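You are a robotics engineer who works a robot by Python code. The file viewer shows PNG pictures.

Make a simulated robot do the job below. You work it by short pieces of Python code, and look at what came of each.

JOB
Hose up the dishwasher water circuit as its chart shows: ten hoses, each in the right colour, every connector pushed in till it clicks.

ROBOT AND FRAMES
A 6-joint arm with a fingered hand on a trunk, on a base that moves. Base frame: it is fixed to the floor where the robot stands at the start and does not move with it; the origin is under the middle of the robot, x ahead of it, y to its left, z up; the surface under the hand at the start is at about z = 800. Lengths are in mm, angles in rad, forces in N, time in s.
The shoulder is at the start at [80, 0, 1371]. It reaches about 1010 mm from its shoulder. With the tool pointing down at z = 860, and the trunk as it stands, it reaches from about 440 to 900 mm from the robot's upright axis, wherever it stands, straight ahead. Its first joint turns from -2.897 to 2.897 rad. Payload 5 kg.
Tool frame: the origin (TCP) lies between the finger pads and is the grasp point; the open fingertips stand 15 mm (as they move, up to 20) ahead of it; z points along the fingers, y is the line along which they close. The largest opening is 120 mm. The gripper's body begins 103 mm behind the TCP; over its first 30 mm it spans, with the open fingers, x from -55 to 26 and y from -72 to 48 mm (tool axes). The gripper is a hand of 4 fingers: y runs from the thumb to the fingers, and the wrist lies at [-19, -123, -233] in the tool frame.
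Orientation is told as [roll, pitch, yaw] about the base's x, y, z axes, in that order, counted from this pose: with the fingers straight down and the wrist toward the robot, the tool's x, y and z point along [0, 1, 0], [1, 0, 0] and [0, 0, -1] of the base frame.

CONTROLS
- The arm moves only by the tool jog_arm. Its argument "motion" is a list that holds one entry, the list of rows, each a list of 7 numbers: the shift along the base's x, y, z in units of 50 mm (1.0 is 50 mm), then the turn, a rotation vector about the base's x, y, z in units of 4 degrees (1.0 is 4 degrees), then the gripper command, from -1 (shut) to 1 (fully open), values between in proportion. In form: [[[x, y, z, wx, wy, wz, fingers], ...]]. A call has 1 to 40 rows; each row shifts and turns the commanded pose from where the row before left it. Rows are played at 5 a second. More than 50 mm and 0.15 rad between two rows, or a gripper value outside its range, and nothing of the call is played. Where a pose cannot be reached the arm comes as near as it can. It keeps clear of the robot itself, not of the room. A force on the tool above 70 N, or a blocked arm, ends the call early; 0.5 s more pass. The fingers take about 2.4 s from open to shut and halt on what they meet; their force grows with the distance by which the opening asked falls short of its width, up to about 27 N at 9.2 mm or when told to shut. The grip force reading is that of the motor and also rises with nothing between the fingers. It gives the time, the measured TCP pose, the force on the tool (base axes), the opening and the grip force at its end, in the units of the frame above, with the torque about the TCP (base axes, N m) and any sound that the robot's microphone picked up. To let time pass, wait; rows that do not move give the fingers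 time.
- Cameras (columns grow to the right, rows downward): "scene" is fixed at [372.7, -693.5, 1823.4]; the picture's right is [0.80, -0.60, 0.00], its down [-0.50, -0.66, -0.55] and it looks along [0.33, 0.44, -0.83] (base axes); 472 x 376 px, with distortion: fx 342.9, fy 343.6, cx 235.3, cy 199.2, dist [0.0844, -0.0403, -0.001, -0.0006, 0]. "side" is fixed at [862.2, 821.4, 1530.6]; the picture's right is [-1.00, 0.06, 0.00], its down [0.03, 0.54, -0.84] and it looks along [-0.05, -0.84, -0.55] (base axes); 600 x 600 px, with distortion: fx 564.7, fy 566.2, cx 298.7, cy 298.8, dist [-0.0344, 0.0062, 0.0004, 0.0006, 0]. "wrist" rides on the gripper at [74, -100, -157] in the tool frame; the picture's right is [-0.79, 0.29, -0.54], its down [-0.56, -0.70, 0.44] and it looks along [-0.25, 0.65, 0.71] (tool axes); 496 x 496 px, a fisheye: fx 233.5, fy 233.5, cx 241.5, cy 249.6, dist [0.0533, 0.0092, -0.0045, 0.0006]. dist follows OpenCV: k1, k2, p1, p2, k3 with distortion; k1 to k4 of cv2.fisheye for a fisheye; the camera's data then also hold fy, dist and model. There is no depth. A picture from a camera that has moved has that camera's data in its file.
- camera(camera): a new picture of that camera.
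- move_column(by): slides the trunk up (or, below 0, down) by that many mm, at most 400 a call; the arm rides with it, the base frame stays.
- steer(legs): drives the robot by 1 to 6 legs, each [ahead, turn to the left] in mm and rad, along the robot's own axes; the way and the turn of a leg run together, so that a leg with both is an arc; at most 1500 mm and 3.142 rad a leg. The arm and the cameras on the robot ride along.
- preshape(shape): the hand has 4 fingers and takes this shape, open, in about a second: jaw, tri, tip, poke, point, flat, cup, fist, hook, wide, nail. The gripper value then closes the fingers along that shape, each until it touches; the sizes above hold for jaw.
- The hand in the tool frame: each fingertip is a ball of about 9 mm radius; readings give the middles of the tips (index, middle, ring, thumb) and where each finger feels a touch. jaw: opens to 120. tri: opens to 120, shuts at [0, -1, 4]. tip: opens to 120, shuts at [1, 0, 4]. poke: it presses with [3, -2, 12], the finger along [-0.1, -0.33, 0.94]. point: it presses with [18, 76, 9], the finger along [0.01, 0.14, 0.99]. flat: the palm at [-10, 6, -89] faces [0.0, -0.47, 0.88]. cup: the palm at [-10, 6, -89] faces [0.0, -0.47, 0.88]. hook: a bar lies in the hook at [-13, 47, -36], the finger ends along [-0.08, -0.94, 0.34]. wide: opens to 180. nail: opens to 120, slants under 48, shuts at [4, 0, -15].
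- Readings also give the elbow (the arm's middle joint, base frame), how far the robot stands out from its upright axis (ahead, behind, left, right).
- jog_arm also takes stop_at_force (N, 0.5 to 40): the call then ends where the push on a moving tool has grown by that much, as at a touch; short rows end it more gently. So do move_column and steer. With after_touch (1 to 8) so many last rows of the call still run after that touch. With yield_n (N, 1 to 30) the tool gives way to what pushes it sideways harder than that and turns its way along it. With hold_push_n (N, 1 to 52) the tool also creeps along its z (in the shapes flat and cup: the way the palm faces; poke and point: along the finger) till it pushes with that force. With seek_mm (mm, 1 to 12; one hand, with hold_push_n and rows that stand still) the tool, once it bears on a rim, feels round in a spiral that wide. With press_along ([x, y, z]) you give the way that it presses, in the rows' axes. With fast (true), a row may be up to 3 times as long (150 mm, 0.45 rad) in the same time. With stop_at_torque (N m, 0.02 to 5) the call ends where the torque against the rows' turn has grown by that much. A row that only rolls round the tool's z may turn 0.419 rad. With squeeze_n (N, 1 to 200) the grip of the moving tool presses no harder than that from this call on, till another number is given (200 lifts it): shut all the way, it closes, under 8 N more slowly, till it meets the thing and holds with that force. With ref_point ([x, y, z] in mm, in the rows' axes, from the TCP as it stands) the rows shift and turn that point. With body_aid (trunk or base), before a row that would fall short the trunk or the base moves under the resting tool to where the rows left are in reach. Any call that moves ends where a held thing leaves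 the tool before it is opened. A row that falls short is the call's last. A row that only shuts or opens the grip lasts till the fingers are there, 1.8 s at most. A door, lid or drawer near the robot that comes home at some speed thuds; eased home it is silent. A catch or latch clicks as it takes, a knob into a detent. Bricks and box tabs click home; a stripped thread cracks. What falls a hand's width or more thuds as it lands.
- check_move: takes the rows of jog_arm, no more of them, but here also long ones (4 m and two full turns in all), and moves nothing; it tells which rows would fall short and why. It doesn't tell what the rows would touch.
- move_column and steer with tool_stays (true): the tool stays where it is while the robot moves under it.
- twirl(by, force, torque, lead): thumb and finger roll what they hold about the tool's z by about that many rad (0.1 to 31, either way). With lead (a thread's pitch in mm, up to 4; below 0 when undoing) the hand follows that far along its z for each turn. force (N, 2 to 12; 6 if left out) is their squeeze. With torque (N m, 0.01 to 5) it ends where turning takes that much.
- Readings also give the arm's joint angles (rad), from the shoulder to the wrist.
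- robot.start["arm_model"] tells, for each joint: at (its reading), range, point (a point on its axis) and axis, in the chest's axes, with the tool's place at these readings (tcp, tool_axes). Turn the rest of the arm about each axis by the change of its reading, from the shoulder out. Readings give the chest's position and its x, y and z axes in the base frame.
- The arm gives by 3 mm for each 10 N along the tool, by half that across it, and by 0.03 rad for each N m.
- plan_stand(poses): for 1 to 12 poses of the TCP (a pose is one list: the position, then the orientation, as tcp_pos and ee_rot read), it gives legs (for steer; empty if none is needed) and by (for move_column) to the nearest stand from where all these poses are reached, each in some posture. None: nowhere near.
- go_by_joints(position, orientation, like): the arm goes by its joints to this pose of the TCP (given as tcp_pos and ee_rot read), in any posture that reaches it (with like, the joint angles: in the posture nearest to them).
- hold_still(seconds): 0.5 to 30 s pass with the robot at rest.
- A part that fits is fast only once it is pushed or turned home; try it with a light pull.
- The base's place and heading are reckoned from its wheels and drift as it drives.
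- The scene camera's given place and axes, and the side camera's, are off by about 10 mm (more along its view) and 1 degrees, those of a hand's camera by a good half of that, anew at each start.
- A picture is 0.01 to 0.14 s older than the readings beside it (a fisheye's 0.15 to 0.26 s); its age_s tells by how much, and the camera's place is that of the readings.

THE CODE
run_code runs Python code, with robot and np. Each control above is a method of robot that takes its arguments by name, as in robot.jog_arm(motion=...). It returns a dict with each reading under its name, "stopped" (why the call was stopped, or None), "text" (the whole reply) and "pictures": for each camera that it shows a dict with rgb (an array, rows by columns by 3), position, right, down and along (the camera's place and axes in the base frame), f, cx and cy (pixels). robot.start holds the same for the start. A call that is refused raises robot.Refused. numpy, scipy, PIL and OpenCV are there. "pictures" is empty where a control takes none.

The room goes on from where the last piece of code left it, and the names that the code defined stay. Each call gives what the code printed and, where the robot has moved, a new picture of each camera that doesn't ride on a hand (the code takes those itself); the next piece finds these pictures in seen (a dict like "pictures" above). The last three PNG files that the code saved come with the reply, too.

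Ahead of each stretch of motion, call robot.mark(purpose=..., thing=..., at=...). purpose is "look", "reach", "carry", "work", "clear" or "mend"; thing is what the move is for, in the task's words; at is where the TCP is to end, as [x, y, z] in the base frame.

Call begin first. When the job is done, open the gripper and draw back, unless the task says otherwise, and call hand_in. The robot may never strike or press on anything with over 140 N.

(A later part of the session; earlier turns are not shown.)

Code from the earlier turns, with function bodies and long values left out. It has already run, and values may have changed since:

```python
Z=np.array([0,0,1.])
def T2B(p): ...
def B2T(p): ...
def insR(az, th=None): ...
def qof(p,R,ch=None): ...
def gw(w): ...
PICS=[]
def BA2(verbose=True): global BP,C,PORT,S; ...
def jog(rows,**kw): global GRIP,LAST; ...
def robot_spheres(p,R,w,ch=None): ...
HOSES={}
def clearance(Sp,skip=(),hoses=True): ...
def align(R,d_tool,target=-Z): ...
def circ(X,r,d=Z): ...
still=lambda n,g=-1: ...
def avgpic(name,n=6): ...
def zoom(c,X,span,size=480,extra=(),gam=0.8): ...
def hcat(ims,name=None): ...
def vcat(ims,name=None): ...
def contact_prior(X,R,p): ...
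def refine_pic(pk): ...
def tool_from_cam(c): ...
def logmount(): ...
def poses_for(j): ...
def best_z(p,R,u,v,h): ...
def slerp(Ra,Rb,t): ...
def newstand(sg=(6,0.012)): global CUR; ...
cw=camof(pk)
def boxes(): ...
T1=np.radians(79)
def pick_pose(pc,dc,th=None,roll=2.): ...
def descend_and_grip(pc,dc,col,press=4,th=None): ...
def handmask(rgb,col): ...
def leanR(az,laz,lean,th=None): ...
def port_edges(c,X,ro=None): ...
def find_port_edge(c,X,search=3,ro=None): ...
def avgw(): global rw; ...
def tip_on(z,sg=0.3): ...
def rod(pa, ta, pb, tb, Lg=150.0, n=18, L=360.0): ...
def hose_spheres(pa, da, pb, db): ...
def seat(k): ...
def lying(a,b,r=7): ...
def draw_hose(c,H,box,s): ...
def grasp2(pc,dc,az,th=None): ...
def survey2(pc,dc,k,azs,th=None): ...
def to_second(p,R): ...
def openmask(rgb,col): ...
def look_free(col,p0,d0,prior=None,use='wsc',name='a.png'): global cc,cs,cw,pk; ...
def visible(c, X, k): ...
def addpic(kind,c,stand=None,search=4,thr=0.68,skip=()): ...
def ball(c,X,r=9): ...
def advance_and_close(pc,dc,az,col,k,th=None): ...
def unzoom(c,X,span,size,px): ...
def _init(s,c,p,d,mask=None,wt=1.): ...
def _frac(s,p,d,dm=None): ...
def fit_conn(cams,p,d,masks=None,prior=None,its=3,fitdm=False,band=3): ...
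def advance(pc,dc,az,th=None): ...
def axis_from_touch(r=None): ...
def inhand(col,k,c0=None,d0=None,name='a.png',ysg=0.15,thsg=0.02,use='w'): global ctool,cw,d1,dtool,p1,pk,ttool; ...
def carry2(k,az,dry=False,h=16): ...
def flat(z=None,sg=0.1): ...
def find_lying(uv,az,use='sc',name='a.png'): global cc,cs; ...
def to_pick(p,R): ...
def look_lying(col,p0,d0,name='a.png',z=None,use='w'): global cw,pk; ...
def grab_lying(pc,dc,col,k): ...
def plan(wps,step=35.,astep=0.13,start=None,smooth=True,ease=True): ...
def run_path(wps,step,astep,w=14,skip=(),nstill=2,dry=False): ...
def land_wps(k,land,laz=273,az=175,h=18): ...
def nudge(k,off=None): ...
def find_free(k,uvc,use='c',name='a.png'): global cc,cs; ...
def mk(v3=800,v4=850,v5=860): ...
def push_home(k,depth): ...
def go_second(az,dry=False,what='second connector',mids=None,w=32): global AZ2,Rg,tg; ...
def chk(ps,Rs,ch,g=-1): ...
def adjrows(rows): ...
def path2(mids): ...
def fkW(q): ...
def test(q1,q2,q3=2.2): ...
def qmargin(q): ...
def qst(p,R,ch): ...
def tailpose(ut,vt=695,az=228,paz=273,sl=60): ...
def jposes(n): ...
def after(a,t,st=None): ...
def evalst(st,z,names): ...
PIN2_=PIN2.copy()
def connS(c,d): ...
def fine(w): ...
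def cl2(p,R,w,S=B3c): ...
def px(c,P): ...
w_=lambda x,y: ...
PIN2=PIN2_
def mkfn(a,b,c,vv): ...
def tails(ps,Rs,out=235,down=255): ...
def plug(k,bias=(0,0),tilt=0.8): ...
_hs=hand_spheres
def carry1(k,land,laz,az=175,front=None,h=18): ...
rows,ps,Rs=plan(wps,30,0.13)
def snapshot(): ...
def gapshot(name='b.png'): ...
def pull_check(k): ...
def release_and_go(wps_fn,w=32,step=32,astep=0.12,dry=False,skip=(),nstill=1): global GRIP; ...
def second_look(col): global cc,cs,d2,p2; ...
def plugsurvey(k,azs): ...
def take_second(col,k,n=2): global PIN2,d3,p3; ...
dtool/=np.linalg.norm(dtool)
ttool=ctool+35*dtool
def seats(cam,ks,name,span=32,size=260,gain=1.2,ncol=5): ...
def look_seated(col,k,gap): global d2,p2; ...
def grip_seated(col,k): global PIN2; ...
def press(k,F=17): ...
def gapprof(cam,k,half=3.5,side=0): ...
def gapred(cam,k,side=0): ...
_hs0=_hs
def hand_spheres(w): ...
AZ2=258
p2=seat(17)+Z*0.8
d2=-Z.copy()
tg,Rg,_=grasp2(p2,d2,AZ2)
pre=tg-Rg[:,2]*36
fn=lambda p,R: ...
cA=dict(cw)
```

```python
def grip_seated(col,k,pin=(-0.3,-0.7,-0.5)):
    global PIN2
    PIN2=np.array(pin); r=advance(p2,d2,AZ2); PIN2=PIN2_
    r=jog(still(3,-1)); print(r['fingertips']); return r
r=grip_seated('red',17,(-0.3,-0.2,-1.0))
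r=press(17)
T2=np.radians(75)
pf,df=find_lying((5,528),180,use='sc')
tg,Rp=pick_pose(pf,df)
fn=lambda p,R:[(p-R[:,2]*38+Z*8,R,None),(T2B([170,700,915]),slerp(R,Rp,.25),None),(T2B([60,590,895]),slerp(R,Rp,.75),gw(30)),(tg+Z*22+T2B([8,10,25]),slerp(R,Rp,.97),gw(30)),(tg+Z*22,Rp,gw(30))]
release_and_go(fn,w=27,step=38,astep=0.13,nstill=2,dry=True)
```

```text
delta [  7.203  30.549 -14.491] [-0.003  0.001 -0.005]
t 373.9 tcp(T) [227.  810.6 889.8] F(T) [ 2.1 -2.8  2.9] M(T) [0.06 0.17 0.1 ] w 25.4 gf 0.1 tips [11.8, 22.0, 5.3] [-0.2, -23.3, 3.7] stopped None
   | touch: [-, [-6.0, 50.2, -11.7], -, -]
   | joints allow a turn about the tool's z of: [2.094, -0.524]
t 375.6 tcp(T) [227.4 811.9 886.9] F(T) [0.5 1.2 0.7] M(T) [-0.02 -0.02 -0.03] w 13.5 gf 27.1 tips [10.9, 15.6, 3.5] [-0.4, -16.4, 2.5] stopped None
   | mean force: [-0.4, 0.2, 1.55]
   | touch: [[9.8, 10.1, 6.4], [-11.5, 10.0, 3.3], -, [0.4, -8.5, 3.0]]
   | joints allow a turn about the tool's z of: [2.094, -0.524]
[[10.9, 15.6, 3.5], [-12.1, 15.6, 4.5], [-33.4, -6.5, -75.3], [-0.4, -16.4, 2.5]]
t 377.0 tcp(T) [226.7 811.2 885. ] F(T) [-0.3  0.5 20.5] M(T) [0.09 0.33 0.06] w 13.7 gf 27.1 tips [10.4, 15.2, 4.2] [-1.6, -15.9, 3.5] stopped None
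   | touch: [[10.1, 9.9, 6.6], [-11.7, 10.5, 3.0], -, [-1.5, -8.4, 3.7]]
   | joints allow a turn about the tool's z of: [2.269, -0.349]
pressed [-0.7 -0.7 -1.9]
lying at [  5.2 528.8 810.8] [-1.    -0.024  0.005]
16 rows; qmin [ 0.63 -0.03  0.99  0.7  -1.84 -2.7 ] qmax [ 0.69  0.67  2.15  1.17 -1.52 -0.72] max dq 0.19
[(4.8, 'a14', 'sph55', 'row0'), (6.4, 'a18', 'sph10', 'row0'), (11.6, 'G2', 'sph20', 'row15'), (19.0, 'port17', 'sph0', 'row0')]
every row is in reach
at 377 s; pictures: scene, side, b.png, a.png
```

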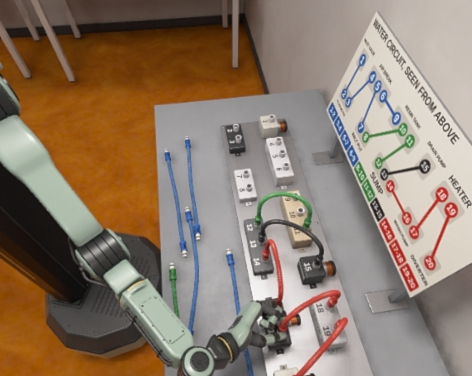

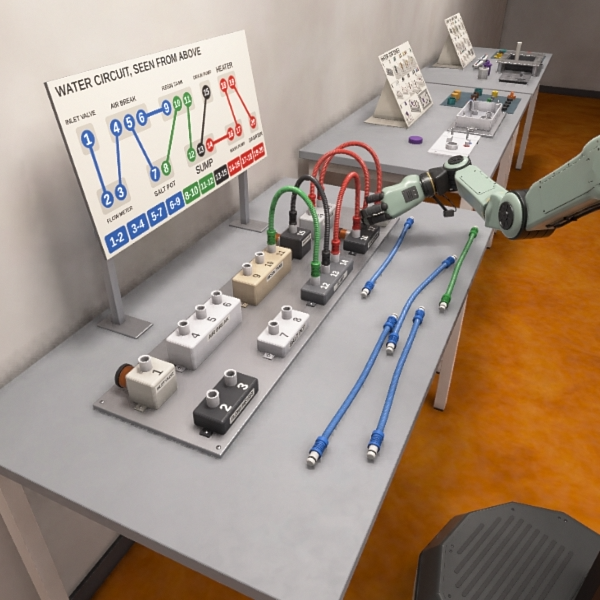

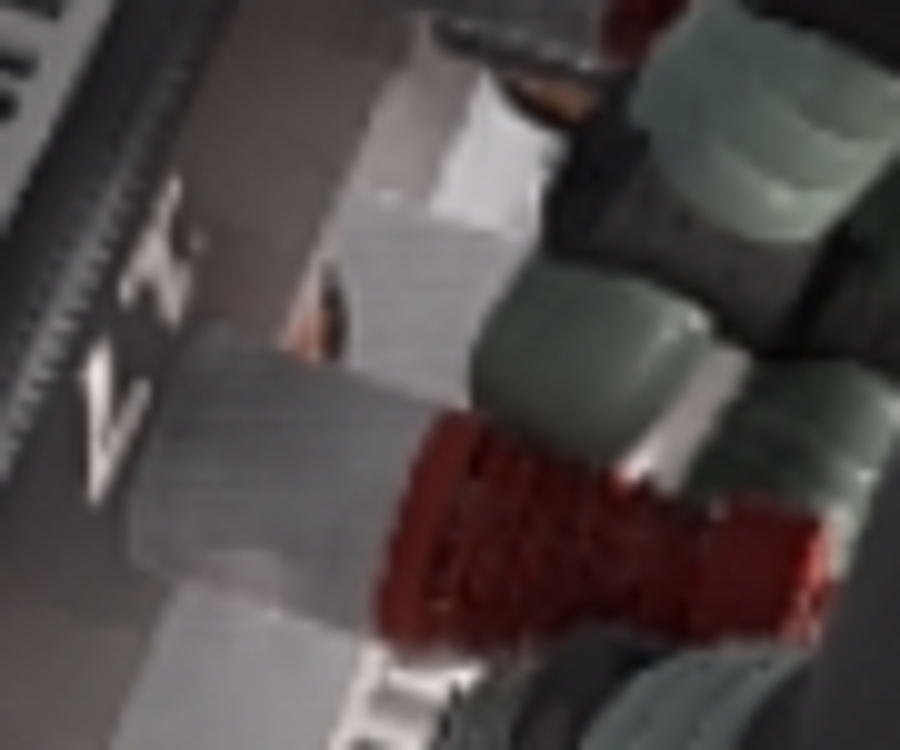

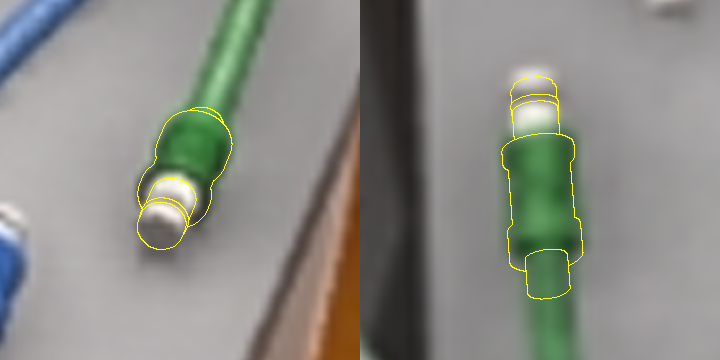

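```python
robot.mark(purpose='reach',thing='green hose for 8-10',at=tg.tolist())
r=release_and_go(fn,w=25,step=38,astep=0.13,nstill=2)
pf0=pf.copy(); pf,df=look_lying('green',pf,df,name='b.png')
if np.linalg.norm(pf-pf0)<6 and abs(B2T(df)[1])<0.1:
    pw,Rw=grab_lying(pf,df,'green',10)
```

```text
16 rows; qmin [ 0.63 -0.03  0.99  0.7  -1.84 -2.7 ] qmax [ 0.69  0.67  2.15  1.17 -1.52 -0.72] max dq 0.19
[(5.5, 'a18', 'sph10', 'row0'), (5.7, 'a14', 'sph55', 'row0'), (10.9, 'G2', 'sph10', 'row15'), (18.5, 'port17', 'sph0', 'row0')]
every row is in reach
t 378.8 tcp(T) [228.3 813.7 886.9] F(T) [ 1.1 -1.4  2.7] M(T) [0.07 0.17 0.13] w 20.3 gf 0.0 tips [11.1, 19.5, 4.0] [-0.6, -19.9, 3.2] stopped None
   | touch: [-, [-7.3, 51.0, -15.8], -, -]
   | joints allow a turn about the tool's z of: [2.269, -0.524]
t 382.6 tcp(T) [  8.6 530.6 833. ] F(T) [-1.2 -0.8  0.4] M(T) [0.02 0.02 0.01] w 30.7 gf 0.0 tips [10.7, 23.9, 4.3] [0.0, -25.1, 3.1] stopped None
   | mean force: [0.05, 0.16, -0.05]
   | joints allow a turn about the tool's z of: [1.745, -0.349]
   err(T) [-1.6  1.1 -3.8]
ports [7, 8] conn [  4.2 530.5 810.1] [-1.     0.005 -0.001] in tool [-1.  -0.7 23.3] vis-read [-0.6 -0.2  0.1]
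delta [  1.157   0.629 -18.997]
t 384.4 tcp(T) [ 11.7 531.2 817.3] F(T) [-0.1  0.   0.4] M(T) [ 0.06 -0.03  0.  ] w 30.7 gf 0.0 tips [10.7, 23.9, 4.3] [0.0, -25.1, 3.1] stopped stopped in row 6: the force on the tool changed by as much as was asked; the commanded pose now lies on the row's line, as far along as the tool got
   | touch: [-, [-17.2, 21.3, 15.1], -, -]
   | joints allow a turn about the tool's z of: [1.745, -0.524]
   | stopped in row 6: the force on the tool changed by as much as was asked; the commanded pose now lies on the row's line, as far along as the tool got
went down [  3.164   0.642 -15.7  ] middle tip z 809.8477528904317 index 815.852656044599 thumb 813.4536988062891
t 386.0 tcp(T) [ 12.  531.3 817.2] F(T) [ 0.3 -0.5  0.2] M(T) [-0.03  0.03  0.  ] w 16.4 gf 18.9 tips [10.8, 13.7, 4.7] [-0.3, -18.5, 3.2] stopped None
   | mean force: [0.13, -0.01, 0.79]
   | touch: [[10.3, 6.6, 6.6], [-11.1, 9.6, 4.4], -, [-0.9, -10.8, 3.9]]
   | joints allow a turn about the tool's z of: [1.745, -0.524]
[[10.8, 13.7, 4.7], [-12.6, 16.6, 3.7], [-32.3, -7.5, -69.5], [-0.3, -18.5, 3.2]]
ports seen [8] touch axis [-0.6 -1.6  5.9] in tool [ 4.5 -1.3 10. ] [ 0.983 -0.066  0.171] theta 80.1 tip-port [  83.5 -423.6  -84.3] d [-0.998 -0.063  0.015] vis-read [-1.1  0.7  0.6]
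at 386 s; pictures: scene, side, gap.png, b.png, a.png
```

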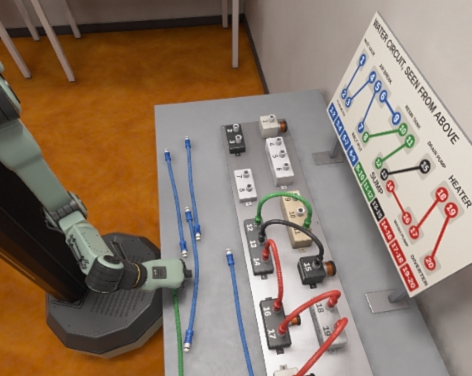

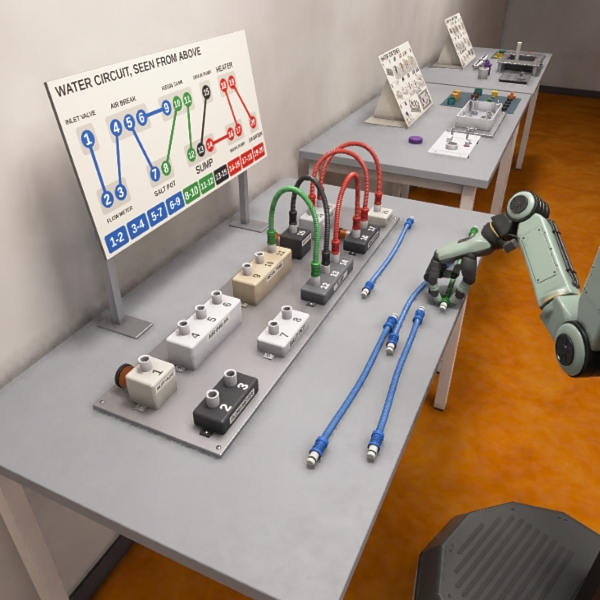

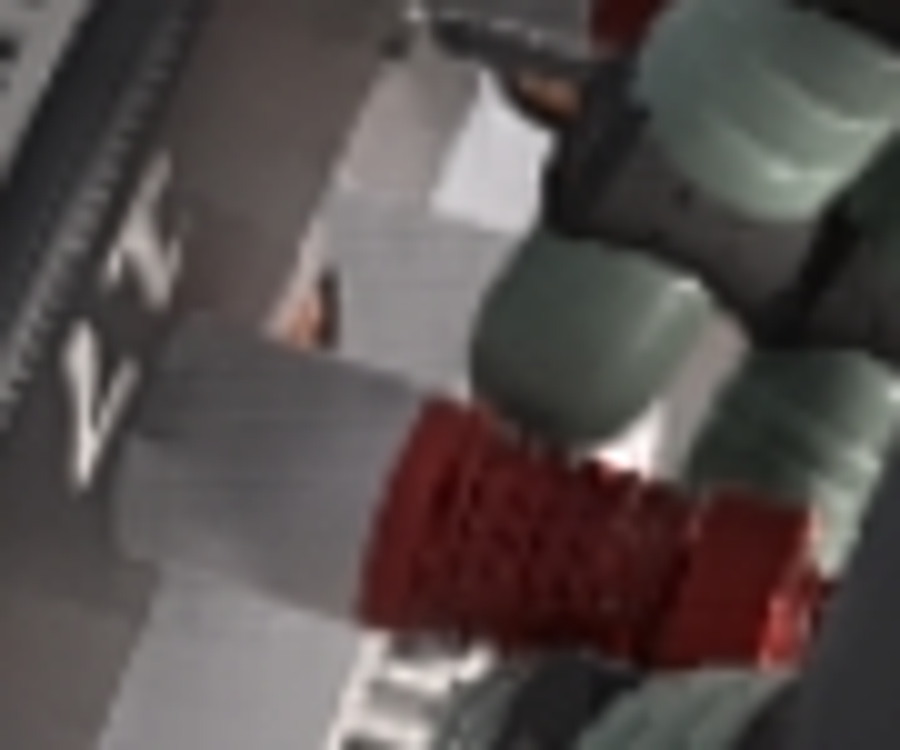

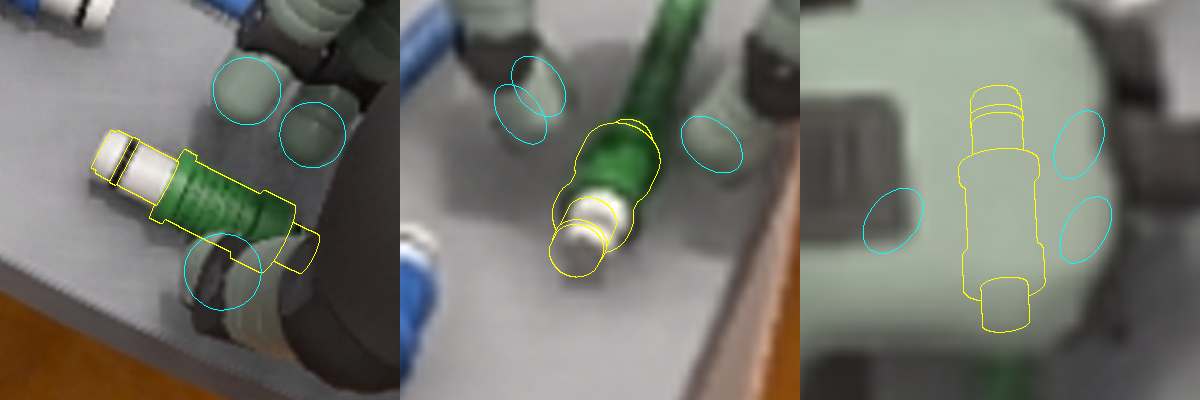

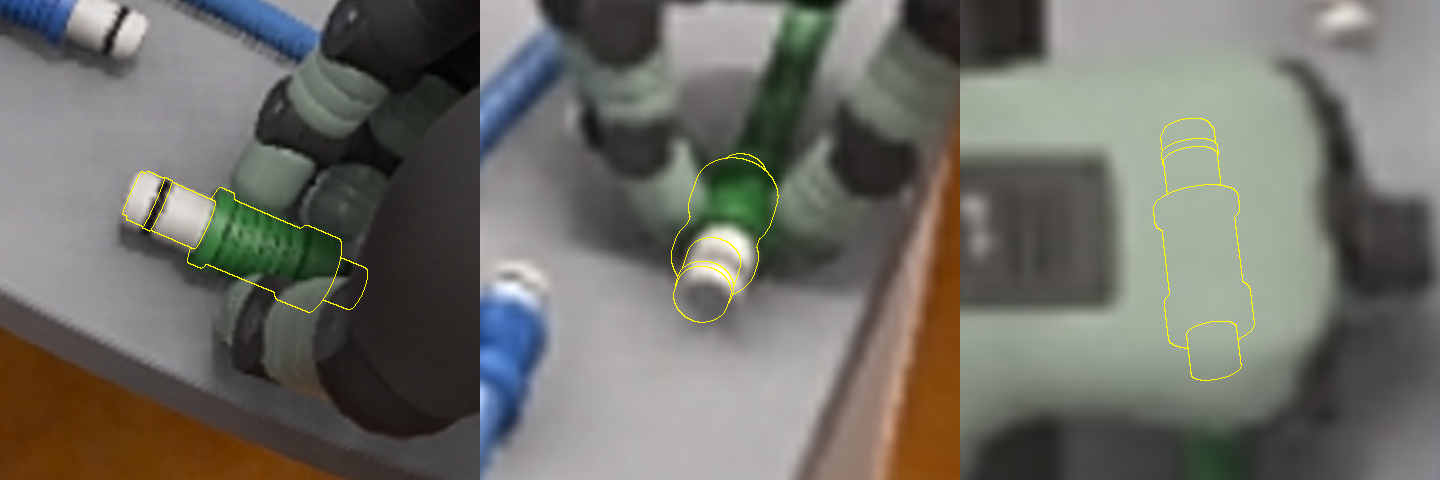

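```python
PICS.pop(); pw,Rw=inhand('green',10,[4.2,-1.8,7.2],[0.985,-0.05,0.17],use='ws',thsg=0.015)
HOSES.pop('G2',None)
for az in (168,172,176,180):
    Ri=align(insR(az,T1),dtool); pre=PORT[10]+Z*18-Ri@ttool
    q=qof(pre-Z*40,Ri); print(az,clearance(robot_spheres(pre-Z*40,Ri,30),skip=('port10',))[:3],None if q is None else q.round(2))
wps=carry1(10,(-163,938),248,az=174,front=([0,585,965],[-125,730,1095],[-185,860,1102])); run_path(wps,30,0.13,dry=True)
rows,ps,Rs=plan(wps,30,0.13); tails(ps[6::2],Rs[6::2])
```

```text
ports seen [7, 8] touch axis [-0.6 -1.6  5.9] in tool [ 5.3 -2.5  6.6] [ 0.98  -0.068  0.185] theta 79.3 tip-port [  83.4 -425.1  -81.4] d [-0.998 -0.064  0.001] vis-read [-1.1  0.6  0.6]
168 [(0.1, 'blk4', 52), (20.0, 'port9', 25), (22.5, 'blk9', 0)] None
172 [(13.7, 'blk4', 52), (22.6, 'blk9', 0), (22.6, 'port9', 25)] [-0.57  0.83  0.52 -1.53 -1.25  0.37]
176 [(16.2, 'blk7', 52), (22.6, 'blk9', 0), (23.7, 'port7', 52)] [-0.56  0.72  0.73 -1.5  -1.19  0.26]
180 [(5.7, 'blk7', 52), (12.0, 'port7', 52), (22.6, 'blk9', 0)] [-0.56  0.65  0.87 -1.48 -1.11  0.18]
27 rows; qmin [-0.72 -0.16  0.83 -1.77 -1.75 -0.87] qmax [ 0.68  0.73  2.63  0.67 -1.05  0.37] max dq 0.28
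[(14.8, 'table', 'sph10', 'row0'), (25.8, 'B3', 'sph55', 'row0'), (30.1, 'blk4', 'sph52', 'row26'), (34.2, 'B2', 'sph0', 'row0')]
would fall short: row 7, 8, 9, 10, 11 (row 7: joint 3 at its end (1 is at the shoulder); short by 8.0 mm and 0.035 rad; another posture of the arm reaches the last pose; with body_aid the robot looks for a place from which the rows are in reach) 29
[ -7. 599. 984.] [ 0.34 -0.15  2.58  0.34 -1.41 -0.84] 1 50 tail [228. 604. 729.]
[ -44.  640. 1037.] [-0.04 -0.15  2.63 -0.12 -1.23 -0.66] 349 39 tail [186. 596. 782.]
[ -94.  690. 1080.] [-0.42 -0.08  2.53 -0.65 -1.12 -0.45] 330 31 tail [110. 573. 825.]
[-136.  747. 1097.] [-0.62  0.04  2.27 -1.1  -1.05 -0.24] 305 27 tail [  0. 556. 842.]
[-176.  822. 1101.] [-0.71  0.29  1.86 -1.45 -1.15 -0.07] 281 24 tail [-133.  591.  846.]
[-180.  891. 1098.] [-0.69  0.52  1.44 -1.65 -1.23  0.11] 260 24 tail [-222.  660.  843.]
[-165.  935. 1076.] [-0.65  0.68  1.05 -1.76 -1.3   0.29] 247 23 tail [-256.  719.  821.]
[-163.  938. 1036.] [-0.65  0.69  0.94 -1.77 -1.32  0.37] 246 21 tail [-259.  723.  781.]
[-148.  944. 1001.] [-0.62  0.69  0.91 -1.65 -1.29  0.28] 246 13 tail [-244.  730.  746.]
[-126.  952.  971.] [-0.58  0.71  0.88 -1.51 -1.25  0.17] 246 4 tail [-222.  738.  716.]
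code140:7: RuntimeWarning: invalid value encountered in arccos
  q=qof(x,y); d=B2T(-y@dtool); a=np.arctan2(d[1],d[0]); print(B2T(x).round(),None if q is None else q.round(2),round(np.degrees(a)%360),round(np.degrees(np.arccos(d[2]))),'tail',(B2T(x)+[out*np.cos(a),out*np.sin(a),-down]).round())
Traceback (most recent call last):
  File "code189", line 7, in <module>
    rows,ps,Rs=plan(wps,30,0.13); tails(ps[6::2],Rs[6::2])
                                  ~~~~~^^^^^^^^^^^^^^^^^^^
  File "code140", line 7, in tails
    q=qof(x,y); d=B2T(-y@dtool); a=np.arctan2(d[1],d[0]); print(B2T(x).round(),None if q is None else q.round(2),round(np.degrees(a)%360),round(np.degrees(np.arccos(d[2]))),'tail',(B2T(x)+[out*np.cos(a),out*np.sin(a),-down]).round())
                                                                                                                                          ~~~~~^^^^^^^^^^^^^^^^^^^^^^^^^^^^^
ValueError: cannot convert float NaN to integer
at 386 s; pictures: scene, side, a.png
```

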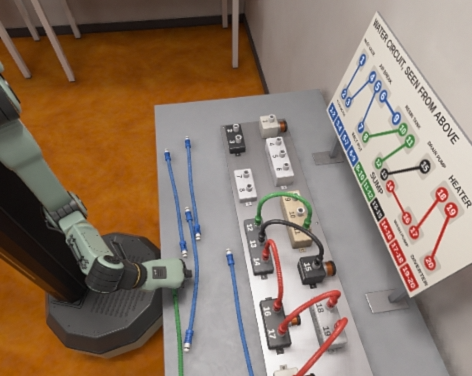

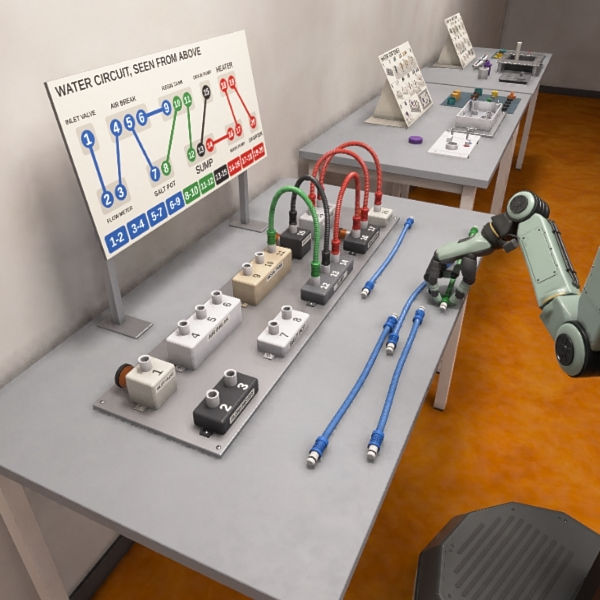

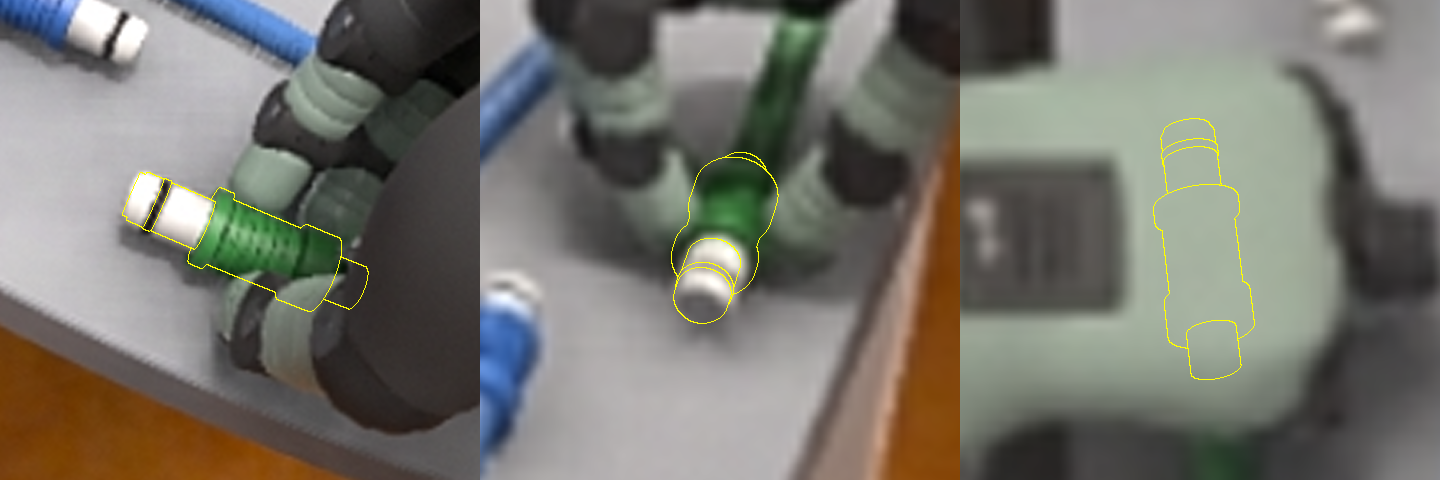

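```python
wps=carry1(10,(-150,938),256,az=174,front=([25,645,955],[-85,775,1105],[-170,870,1104])); run_path(wps,30,0.13,dry=True)
rows,ps,Rs=plan(wps,30,0.13); tails(ps[6:-2:2],Rs[6:-2:2])
print(min(clearance(np.array([np.r_[a+b@ttool,7] for a,b in zip(ps[3:-3],Rs[3:-3])]))), B2T(HOSES['a11'][:,:3])[:,2].max())
```

```text
26 rows; qmin [-0.68 -0.09  0.83 -1.71 -1.75 -0.83] qmax [ 0.68  0.73  2.45  0.67 -0.98  0.35] max dq 0.26
[(15.4, 'table', 'sph10', 'row0'), (26.2, 'B3', 'sph55', 'row0'), (30.1, 'blk4', 'sph52', 'row25'), (34.4, 'B2', 'sph0', 'row0')]
every row is in reach 28
[ 23. 658. 969.] [ 0.3  -0.    2.39  0.32 -1.38 -0.82] 2 51 tail [258. 667. 714.]
[  -4.  700. 1033.] [ 0.04  0.01  2.45 -0.03 -1.23 -0.71] 350 40 tail [228. 660. 778.]
[ -49.  740. 1088.] [-0.25  0.06  2.41 -0.47 -1.09 -0.56] 331 32 tail [157. 627. 833.]
[ -98.  788. 1105.] [-0.48  0.13  2.2  -0.96 -0.98 -0.31] 306 28 tail [ 42. 599. 850.]
[-161.  848. 1104.] [-0.67  0.35  1.8  -1.41 -1.14 -0.06] 284 25 tail [-104.  620.  849.]
[-161.  911. 1095.] [-0.65  0.56  1.38 -1.61 -1.22  0.14] 266 23 tail [-179.  677.  840.]
[-151.  936. 1064.] [-0.63  0.66  1.09 -1.7  -1.28  0.3 ] 256 22 tail [-207.  708.  809.]
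[-149.  939. 1023.] [-0.62  0.67  0.99 -1.69 -1.29  0.35] 255 19 tail [-208.  712.  768.]
[-131.  949.  987.] [-0.59  0.69  0.93 -1.56 -1.25  0.22] 255 9 tail [-190.  721.  732.]
(33.5, 'a11', 9) 1054.4803267207344
at 386 s; pictures: scene, side
```

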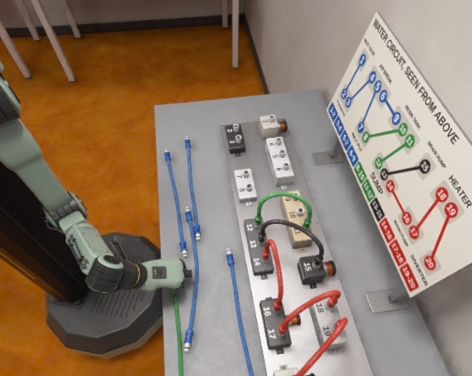

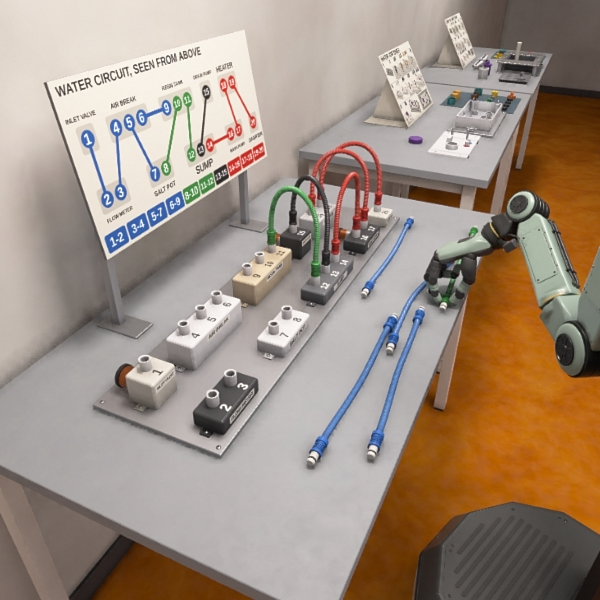

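```python
robot.mark(purpose='carry',thing='green hose connector to port 10',at=seat(10).tolist())
r=run_path(wps,30,0.13)
pw,Rw=inhand('green',10)
cA=dict(cw); cA['rgb']=avgpic('wrist',8)['rgb']; seats(cA,[11,15,18,19,12,13,14,16],'b.png',span=20,size=330,ncol=4,gain=1.3); print(B2T(cA['position']))
```

```text
26 rows; qmin [-0.68 -0.09  0.83 -1.71 -1.75 -0.83] qmax [ 0.68  0.73  2.45  0.67 -0.98  0.35] max dq 0.26
[(15.4, 'table', 'sph10', 'row0'), (26.2, 'B3', 'sph55', 'row0'), (30.1, 'blk4', 'sph52', 'row25'), (34.4, 'B2', 'sph0', 'row0')]
every row is in reach 28
t 391.9 tcp(T) [-118.2  955.2  953.4] F(T) [ 0.4 -0.1 -0.2] M(T) [ 0.04  0.01 -0.06] w 12.2 gf 26.8 tips [12.4, 11.8, 3.1] [-0.3, -18.5, 3.2] stopped None
   | mean force: [-0.15, 0.33, -0.67]
   | touch: [[11.7, 6.0, 6.3], [-11.1, 10.2, 5.0], -, [-1.2, -10.2, 4.5]]
   | joints allow a turn about the tool's z of: [0.349, -1.047]
   err(T) [0.9 0.2 0.2]
ports seen [10] touch axis [-0.6 -1.2  7.2] in tool [ 4.9 -2.3  8.6] [ 0.978 -0.099  0.184] theta 79.3 tip-port [ 4.4 -0.8 17.1] d [-0.003 -0.036 -0.999] vis-read [ 1.5  0.3 -1.2]
[-293.354  881.479  906.747]
at 394 s; pictures: scene, side, a.png, b.png
```

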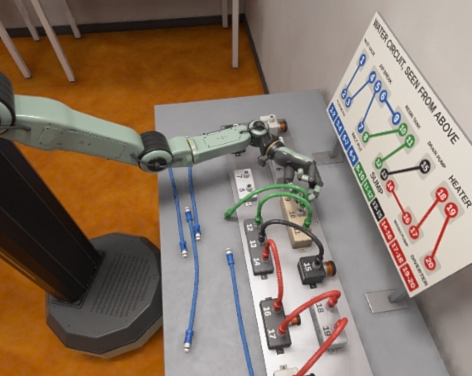

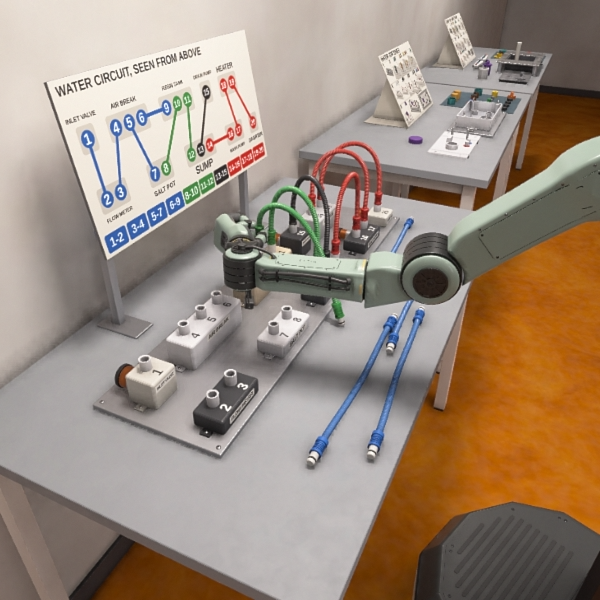

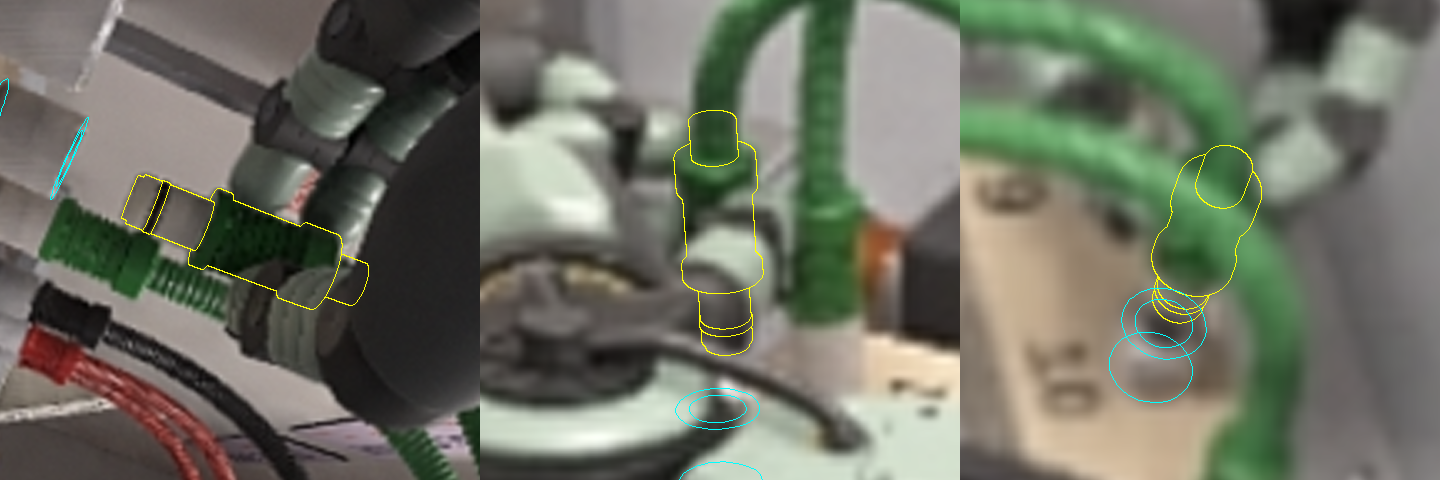

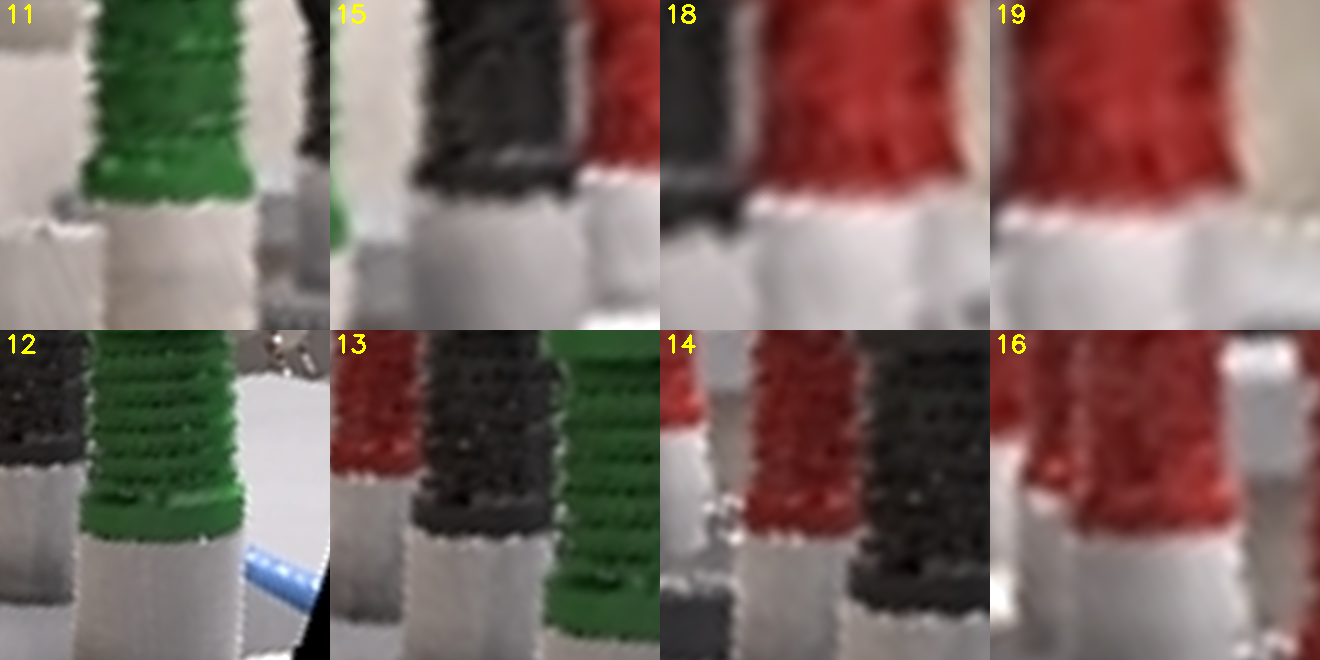

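```python
ok=plug(10,bias=(-0.5,0))
```

```text
t 394.4 tcp(T) [-122.9  955.4  940.5] F(T) [0.1 0.5 0.2] M(T) [ 0.02 -0.02 -0.02] w 12.0 gf 26.9 tips [12.4, 11.8, 3.1] [-0.3, -18.5, 3.2] stopped None
   | touch: [[11.5, 6.5, 7.0], [-11.4, 9.7, 4.3], -, [-0.8, -10.8, 3.9]]
   | joints allow a turn about the tool's z of: [0.349, -1.047]
above rim [-0.7  0.5  4.1]
t 395.8 tcp(T) [-122.7  955.8  928.2] F(T) [0.5 1.4 4.1] M(T) [ 0.1  -0.04  0.03] w 12.0 gf 27.4 tips [12.4, 11.8, 3.1] [-0.3, -18.5, 3.2] stopped None
   | touch: [[11.3, 6.7, 7.1], [-10.9, 9.9, 4.9], -, [-0.8, -11.2, 4.3]]
   | joints allow a turn about the tool's z of: [0.175, -1.047]
tip [-0.3  1.2 -8.2]
t 397.9 tcp(T) [-122.4  957.5  913.6] F(T) [ 2.2  2.4 17.3] M(T) [ 0.07 -0.1   0.01] w 12.1 gf 26.6 tips [12.4, 11.8, 3.1] [-1.8, -17.6, 3.5] stopped None
   | touch: [[10.6, 6.5, 5.7], [-10.8, 10.0, 3.8], -, [-2.4, -10.6, 4.1]]
   | joints allow a turn about the tool's z of: [0.175, -1.047]
   | heard: snap
push moved [  0.3   1.6 -14.6]
t 398.8 tcp(T) [-122.9  956.1  915.1] F(T) [ 0.9  2.2 -1.1] M(T) [0.02 0.   0.01] w 12.2 gf 27.3 tips [11.3, 12.0, 4.1] [0.7, -16.7, 2.9] stopped None
   | touch: [[11.4, 7.6, 5.8], [-10.5, 9.7, 5.0], -, [-1.6, -11.6, 3.8]]
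   | joints allow a turn about the tool's z of: [0.175, -1.047]
pull rose 1.5 F 1.1
t 399.4 tcp(T) [-121.4  956.1  916.8] F(T) [ 0.6  0.2 -7.3] M(T) [0.04 0.02 0.01] w 12.2 gf 27.4 tips [11.8, 11.5, 3.9] [0.7, -16.7, 2.9] stopped None
   | touch: [[11.2, 7.1, 5.9], [-10.7, 10.3, 4.6], -, [-0.8, -11.3, 4.1]]
   | joints allow a turn about the tool's z of: [0.175, -1.047]
pull rose 3.2 F 7.3
t 400.0 tcp(T) [-121.8  955.8  915.9] F(T) [2.1 0.8 2.7] M(T) [ 0.07 -0.02  0.03] w 12.5 gf 27.1 tips [11.1, 12.0, 4.2] [-1.3, -17.5, 3.0] stopped None
   | touch: [[9.5, 6.6, 6.2], [-10.0, 10.4, 5.6], -, [-2.1, -10.5, 3.7]]
   | joints allow a turn about the tool's z of: [0.175, -1.047]
HELD
at 400 s; pictures: scene, side, b.png
```

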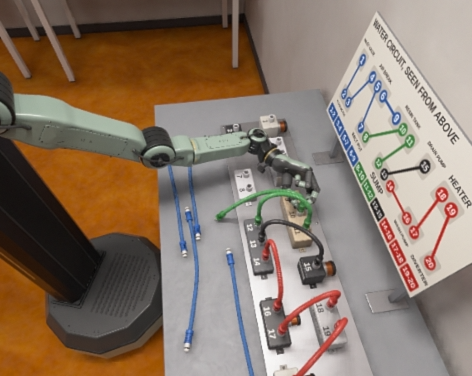

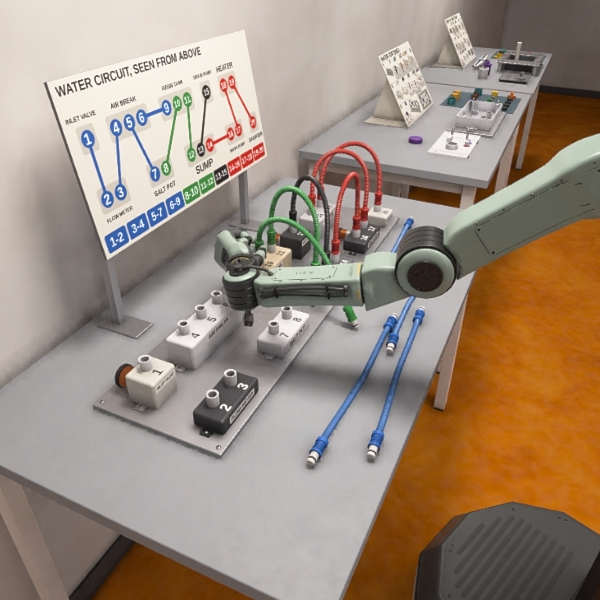

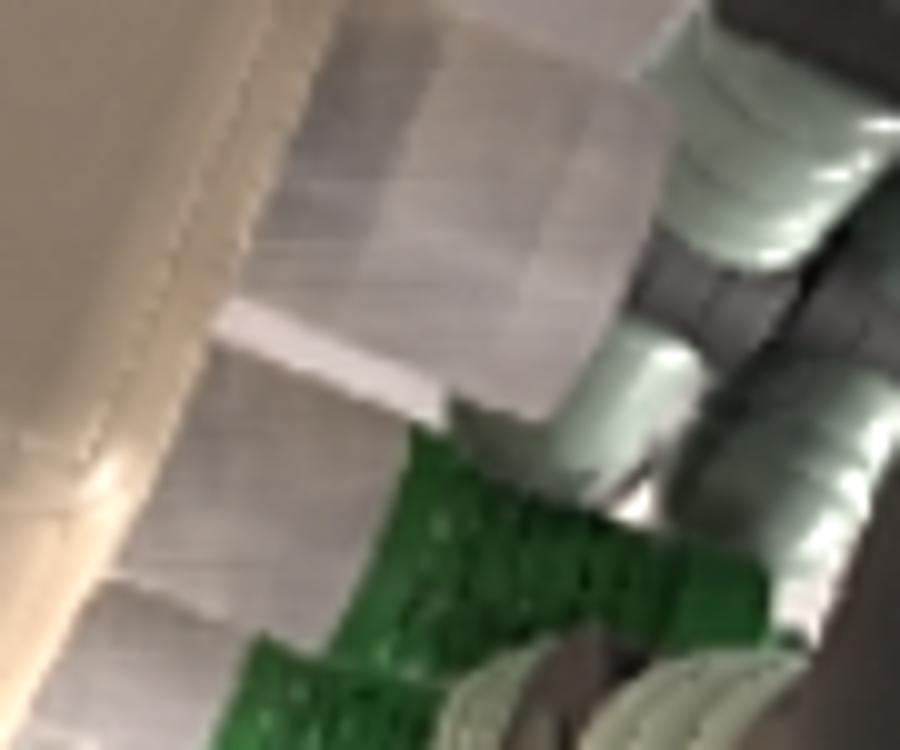

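```python
p2,d2=find_free(10,(221.5,214.5),use='cs',name='c.png')
survey2(p2,d2,8,(205,215,225,235))
go_second(224,dry=True,mids=[([-205,915,975],0.2),([-245,800,960],0.6)],w=31)
```

```text
guess [-171.  706.  833.] 253 63.0
free end [-167.9  700.2  833.8] [-0.09  -0.479 -0.873] 61.0
205 grasp [(6.5, 'table', 0), (11.5, 'cur', 10)] [-0.6 -0.   2.  -0.6 -1.3 -0.8] | plug [(9.0, 'port7', 5), (20.2, 'blk7', 0)] [-0.8  0.1  1.7 -1.2 -1.  -0.3]
215 grasp [(7.6, 'table', 0), (11.5, 'cur', 10)] [-0.5 -0.1  2.1 -0.4 -1.2 -1. ] | plug [(5.7, 'port7', 5), (19.4, 'B1', 52)] [-0.7  0.   1.8 -1.  -0.8 -0.4]
225 grasp [(9.1, 'table', 0), (11.5, 'cur', 10)] [-0.4 -0.1  2.2 -0.1 -1.2 -1.2] | plug [(3.4, 'port7', 58), (18.8, 'B1', 52)] [-0.6 -0.   1.9 -0.8 -0.6 -0.7]
235 grasp [(10.9, 'table', 0), (11.5, 'cur', 10)] [-0.2 -0.2  2.2  0.2 -1.2 -1.5] | plug [(2.5, 'port7', 56), (19.6, 'B1', 52)] [-0.5 -0.1  1.9 -0.3 -0.5 -1.1]
17 rows; qmin [-0.76 -0.17  0.62 -1.53 -1.41 -1.16] qmax [-0.46  0.8   2.34 -0.19 -1.24  0.33] max dq 0.29
[(9.4, 'cur', 'sph20', 'row0'), (15.8, 'blk4', 'sph52', 'row0'), (20.8, 'port10', 'sph0', 'row0'), (24.9, 'port6', 'sph48', 'row0')]
every row is in reach
at 400 s; pictures: scene, side, c.png
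```

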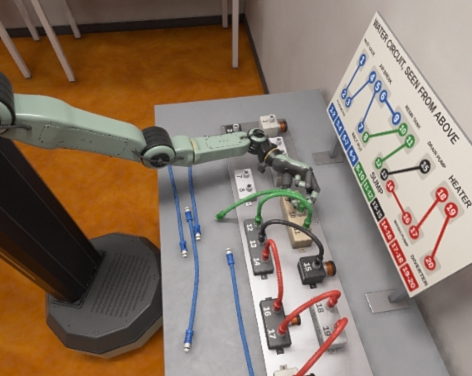

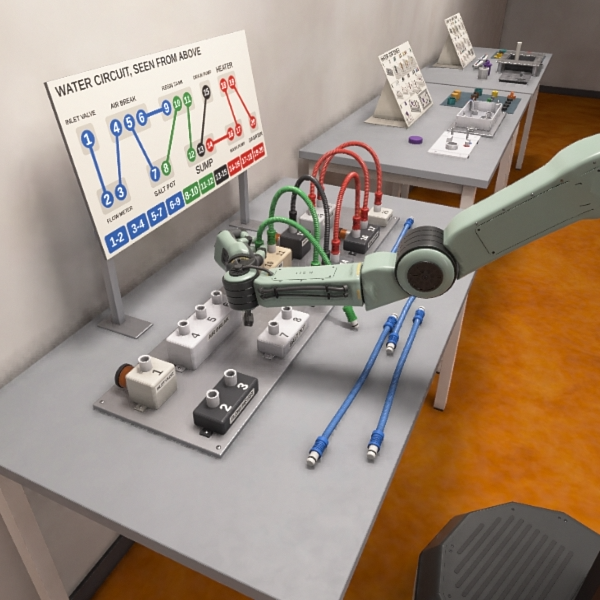

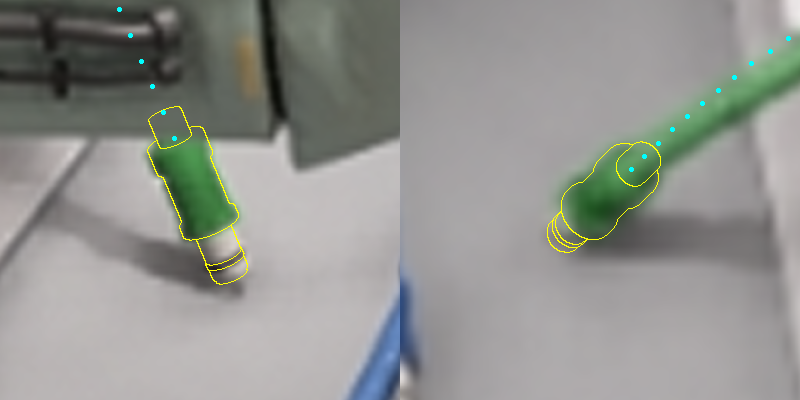

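```python
r=go_second(232,what='second connector of the green hose',mids=[([-205,915,975],0.18),([-240,795,960],0.55)],w=31)
second_look('green')
```

```text
17 rows; qmin [-0.75 -0.21  0.62 -1.53 -1.34 -1.36] qmax [-0.33  0.79  2.39  0.06 -1.21  0.33] max dq 0.29
[(9.5, 'cur', 'sph20', 'row0'), (15.7, 'blk4', 'sph52', 'row0'), (20.8, 'port10', 'sph0', 'row0'), (25.0, 'port6', 'sph48', 'row0')]
every row is in reach
t 401.7 tcp(T) [-122.7  955.1  915.7] F(T) [ 0.3 -0.2 -0.4] M(T) [ 0.    0.04 -0.01] w 32.2 gf 0.1 tips [10.9, 23.6, 4.2] [-1.2, -25.5, 3.3] stopped None
   | joints allow a turn about the tool's z of: [0.175, -1.047]
t 406.0 tcp(T) [-186.7  686.7  855. ] F(T) [ 0.5  0.1 -0.1] M(T) [-0.01 -0.    0.01] w 33.8 gf 0.1 tips [11.7, 25.6, 3.5] [-0.4, -26.4, 3.0] stopped None
   | mean force: [-0.22, 0.24, 0.3]
   | joints allow a turn about the tool's z of: [0.175, -1.047]
   err(T) [-1.2  0.7 -2.5]
ports [] conn [-169.5  701.2  834.2] [-0.103 -0.461 -0.881] in tool [ 1.  -1.5 31.2] [0.964 0.029 0.264] vis-read [-1.1 -0.6 -0.4]
at 406 s; pictures: scene, side, gap.png, a.png
```

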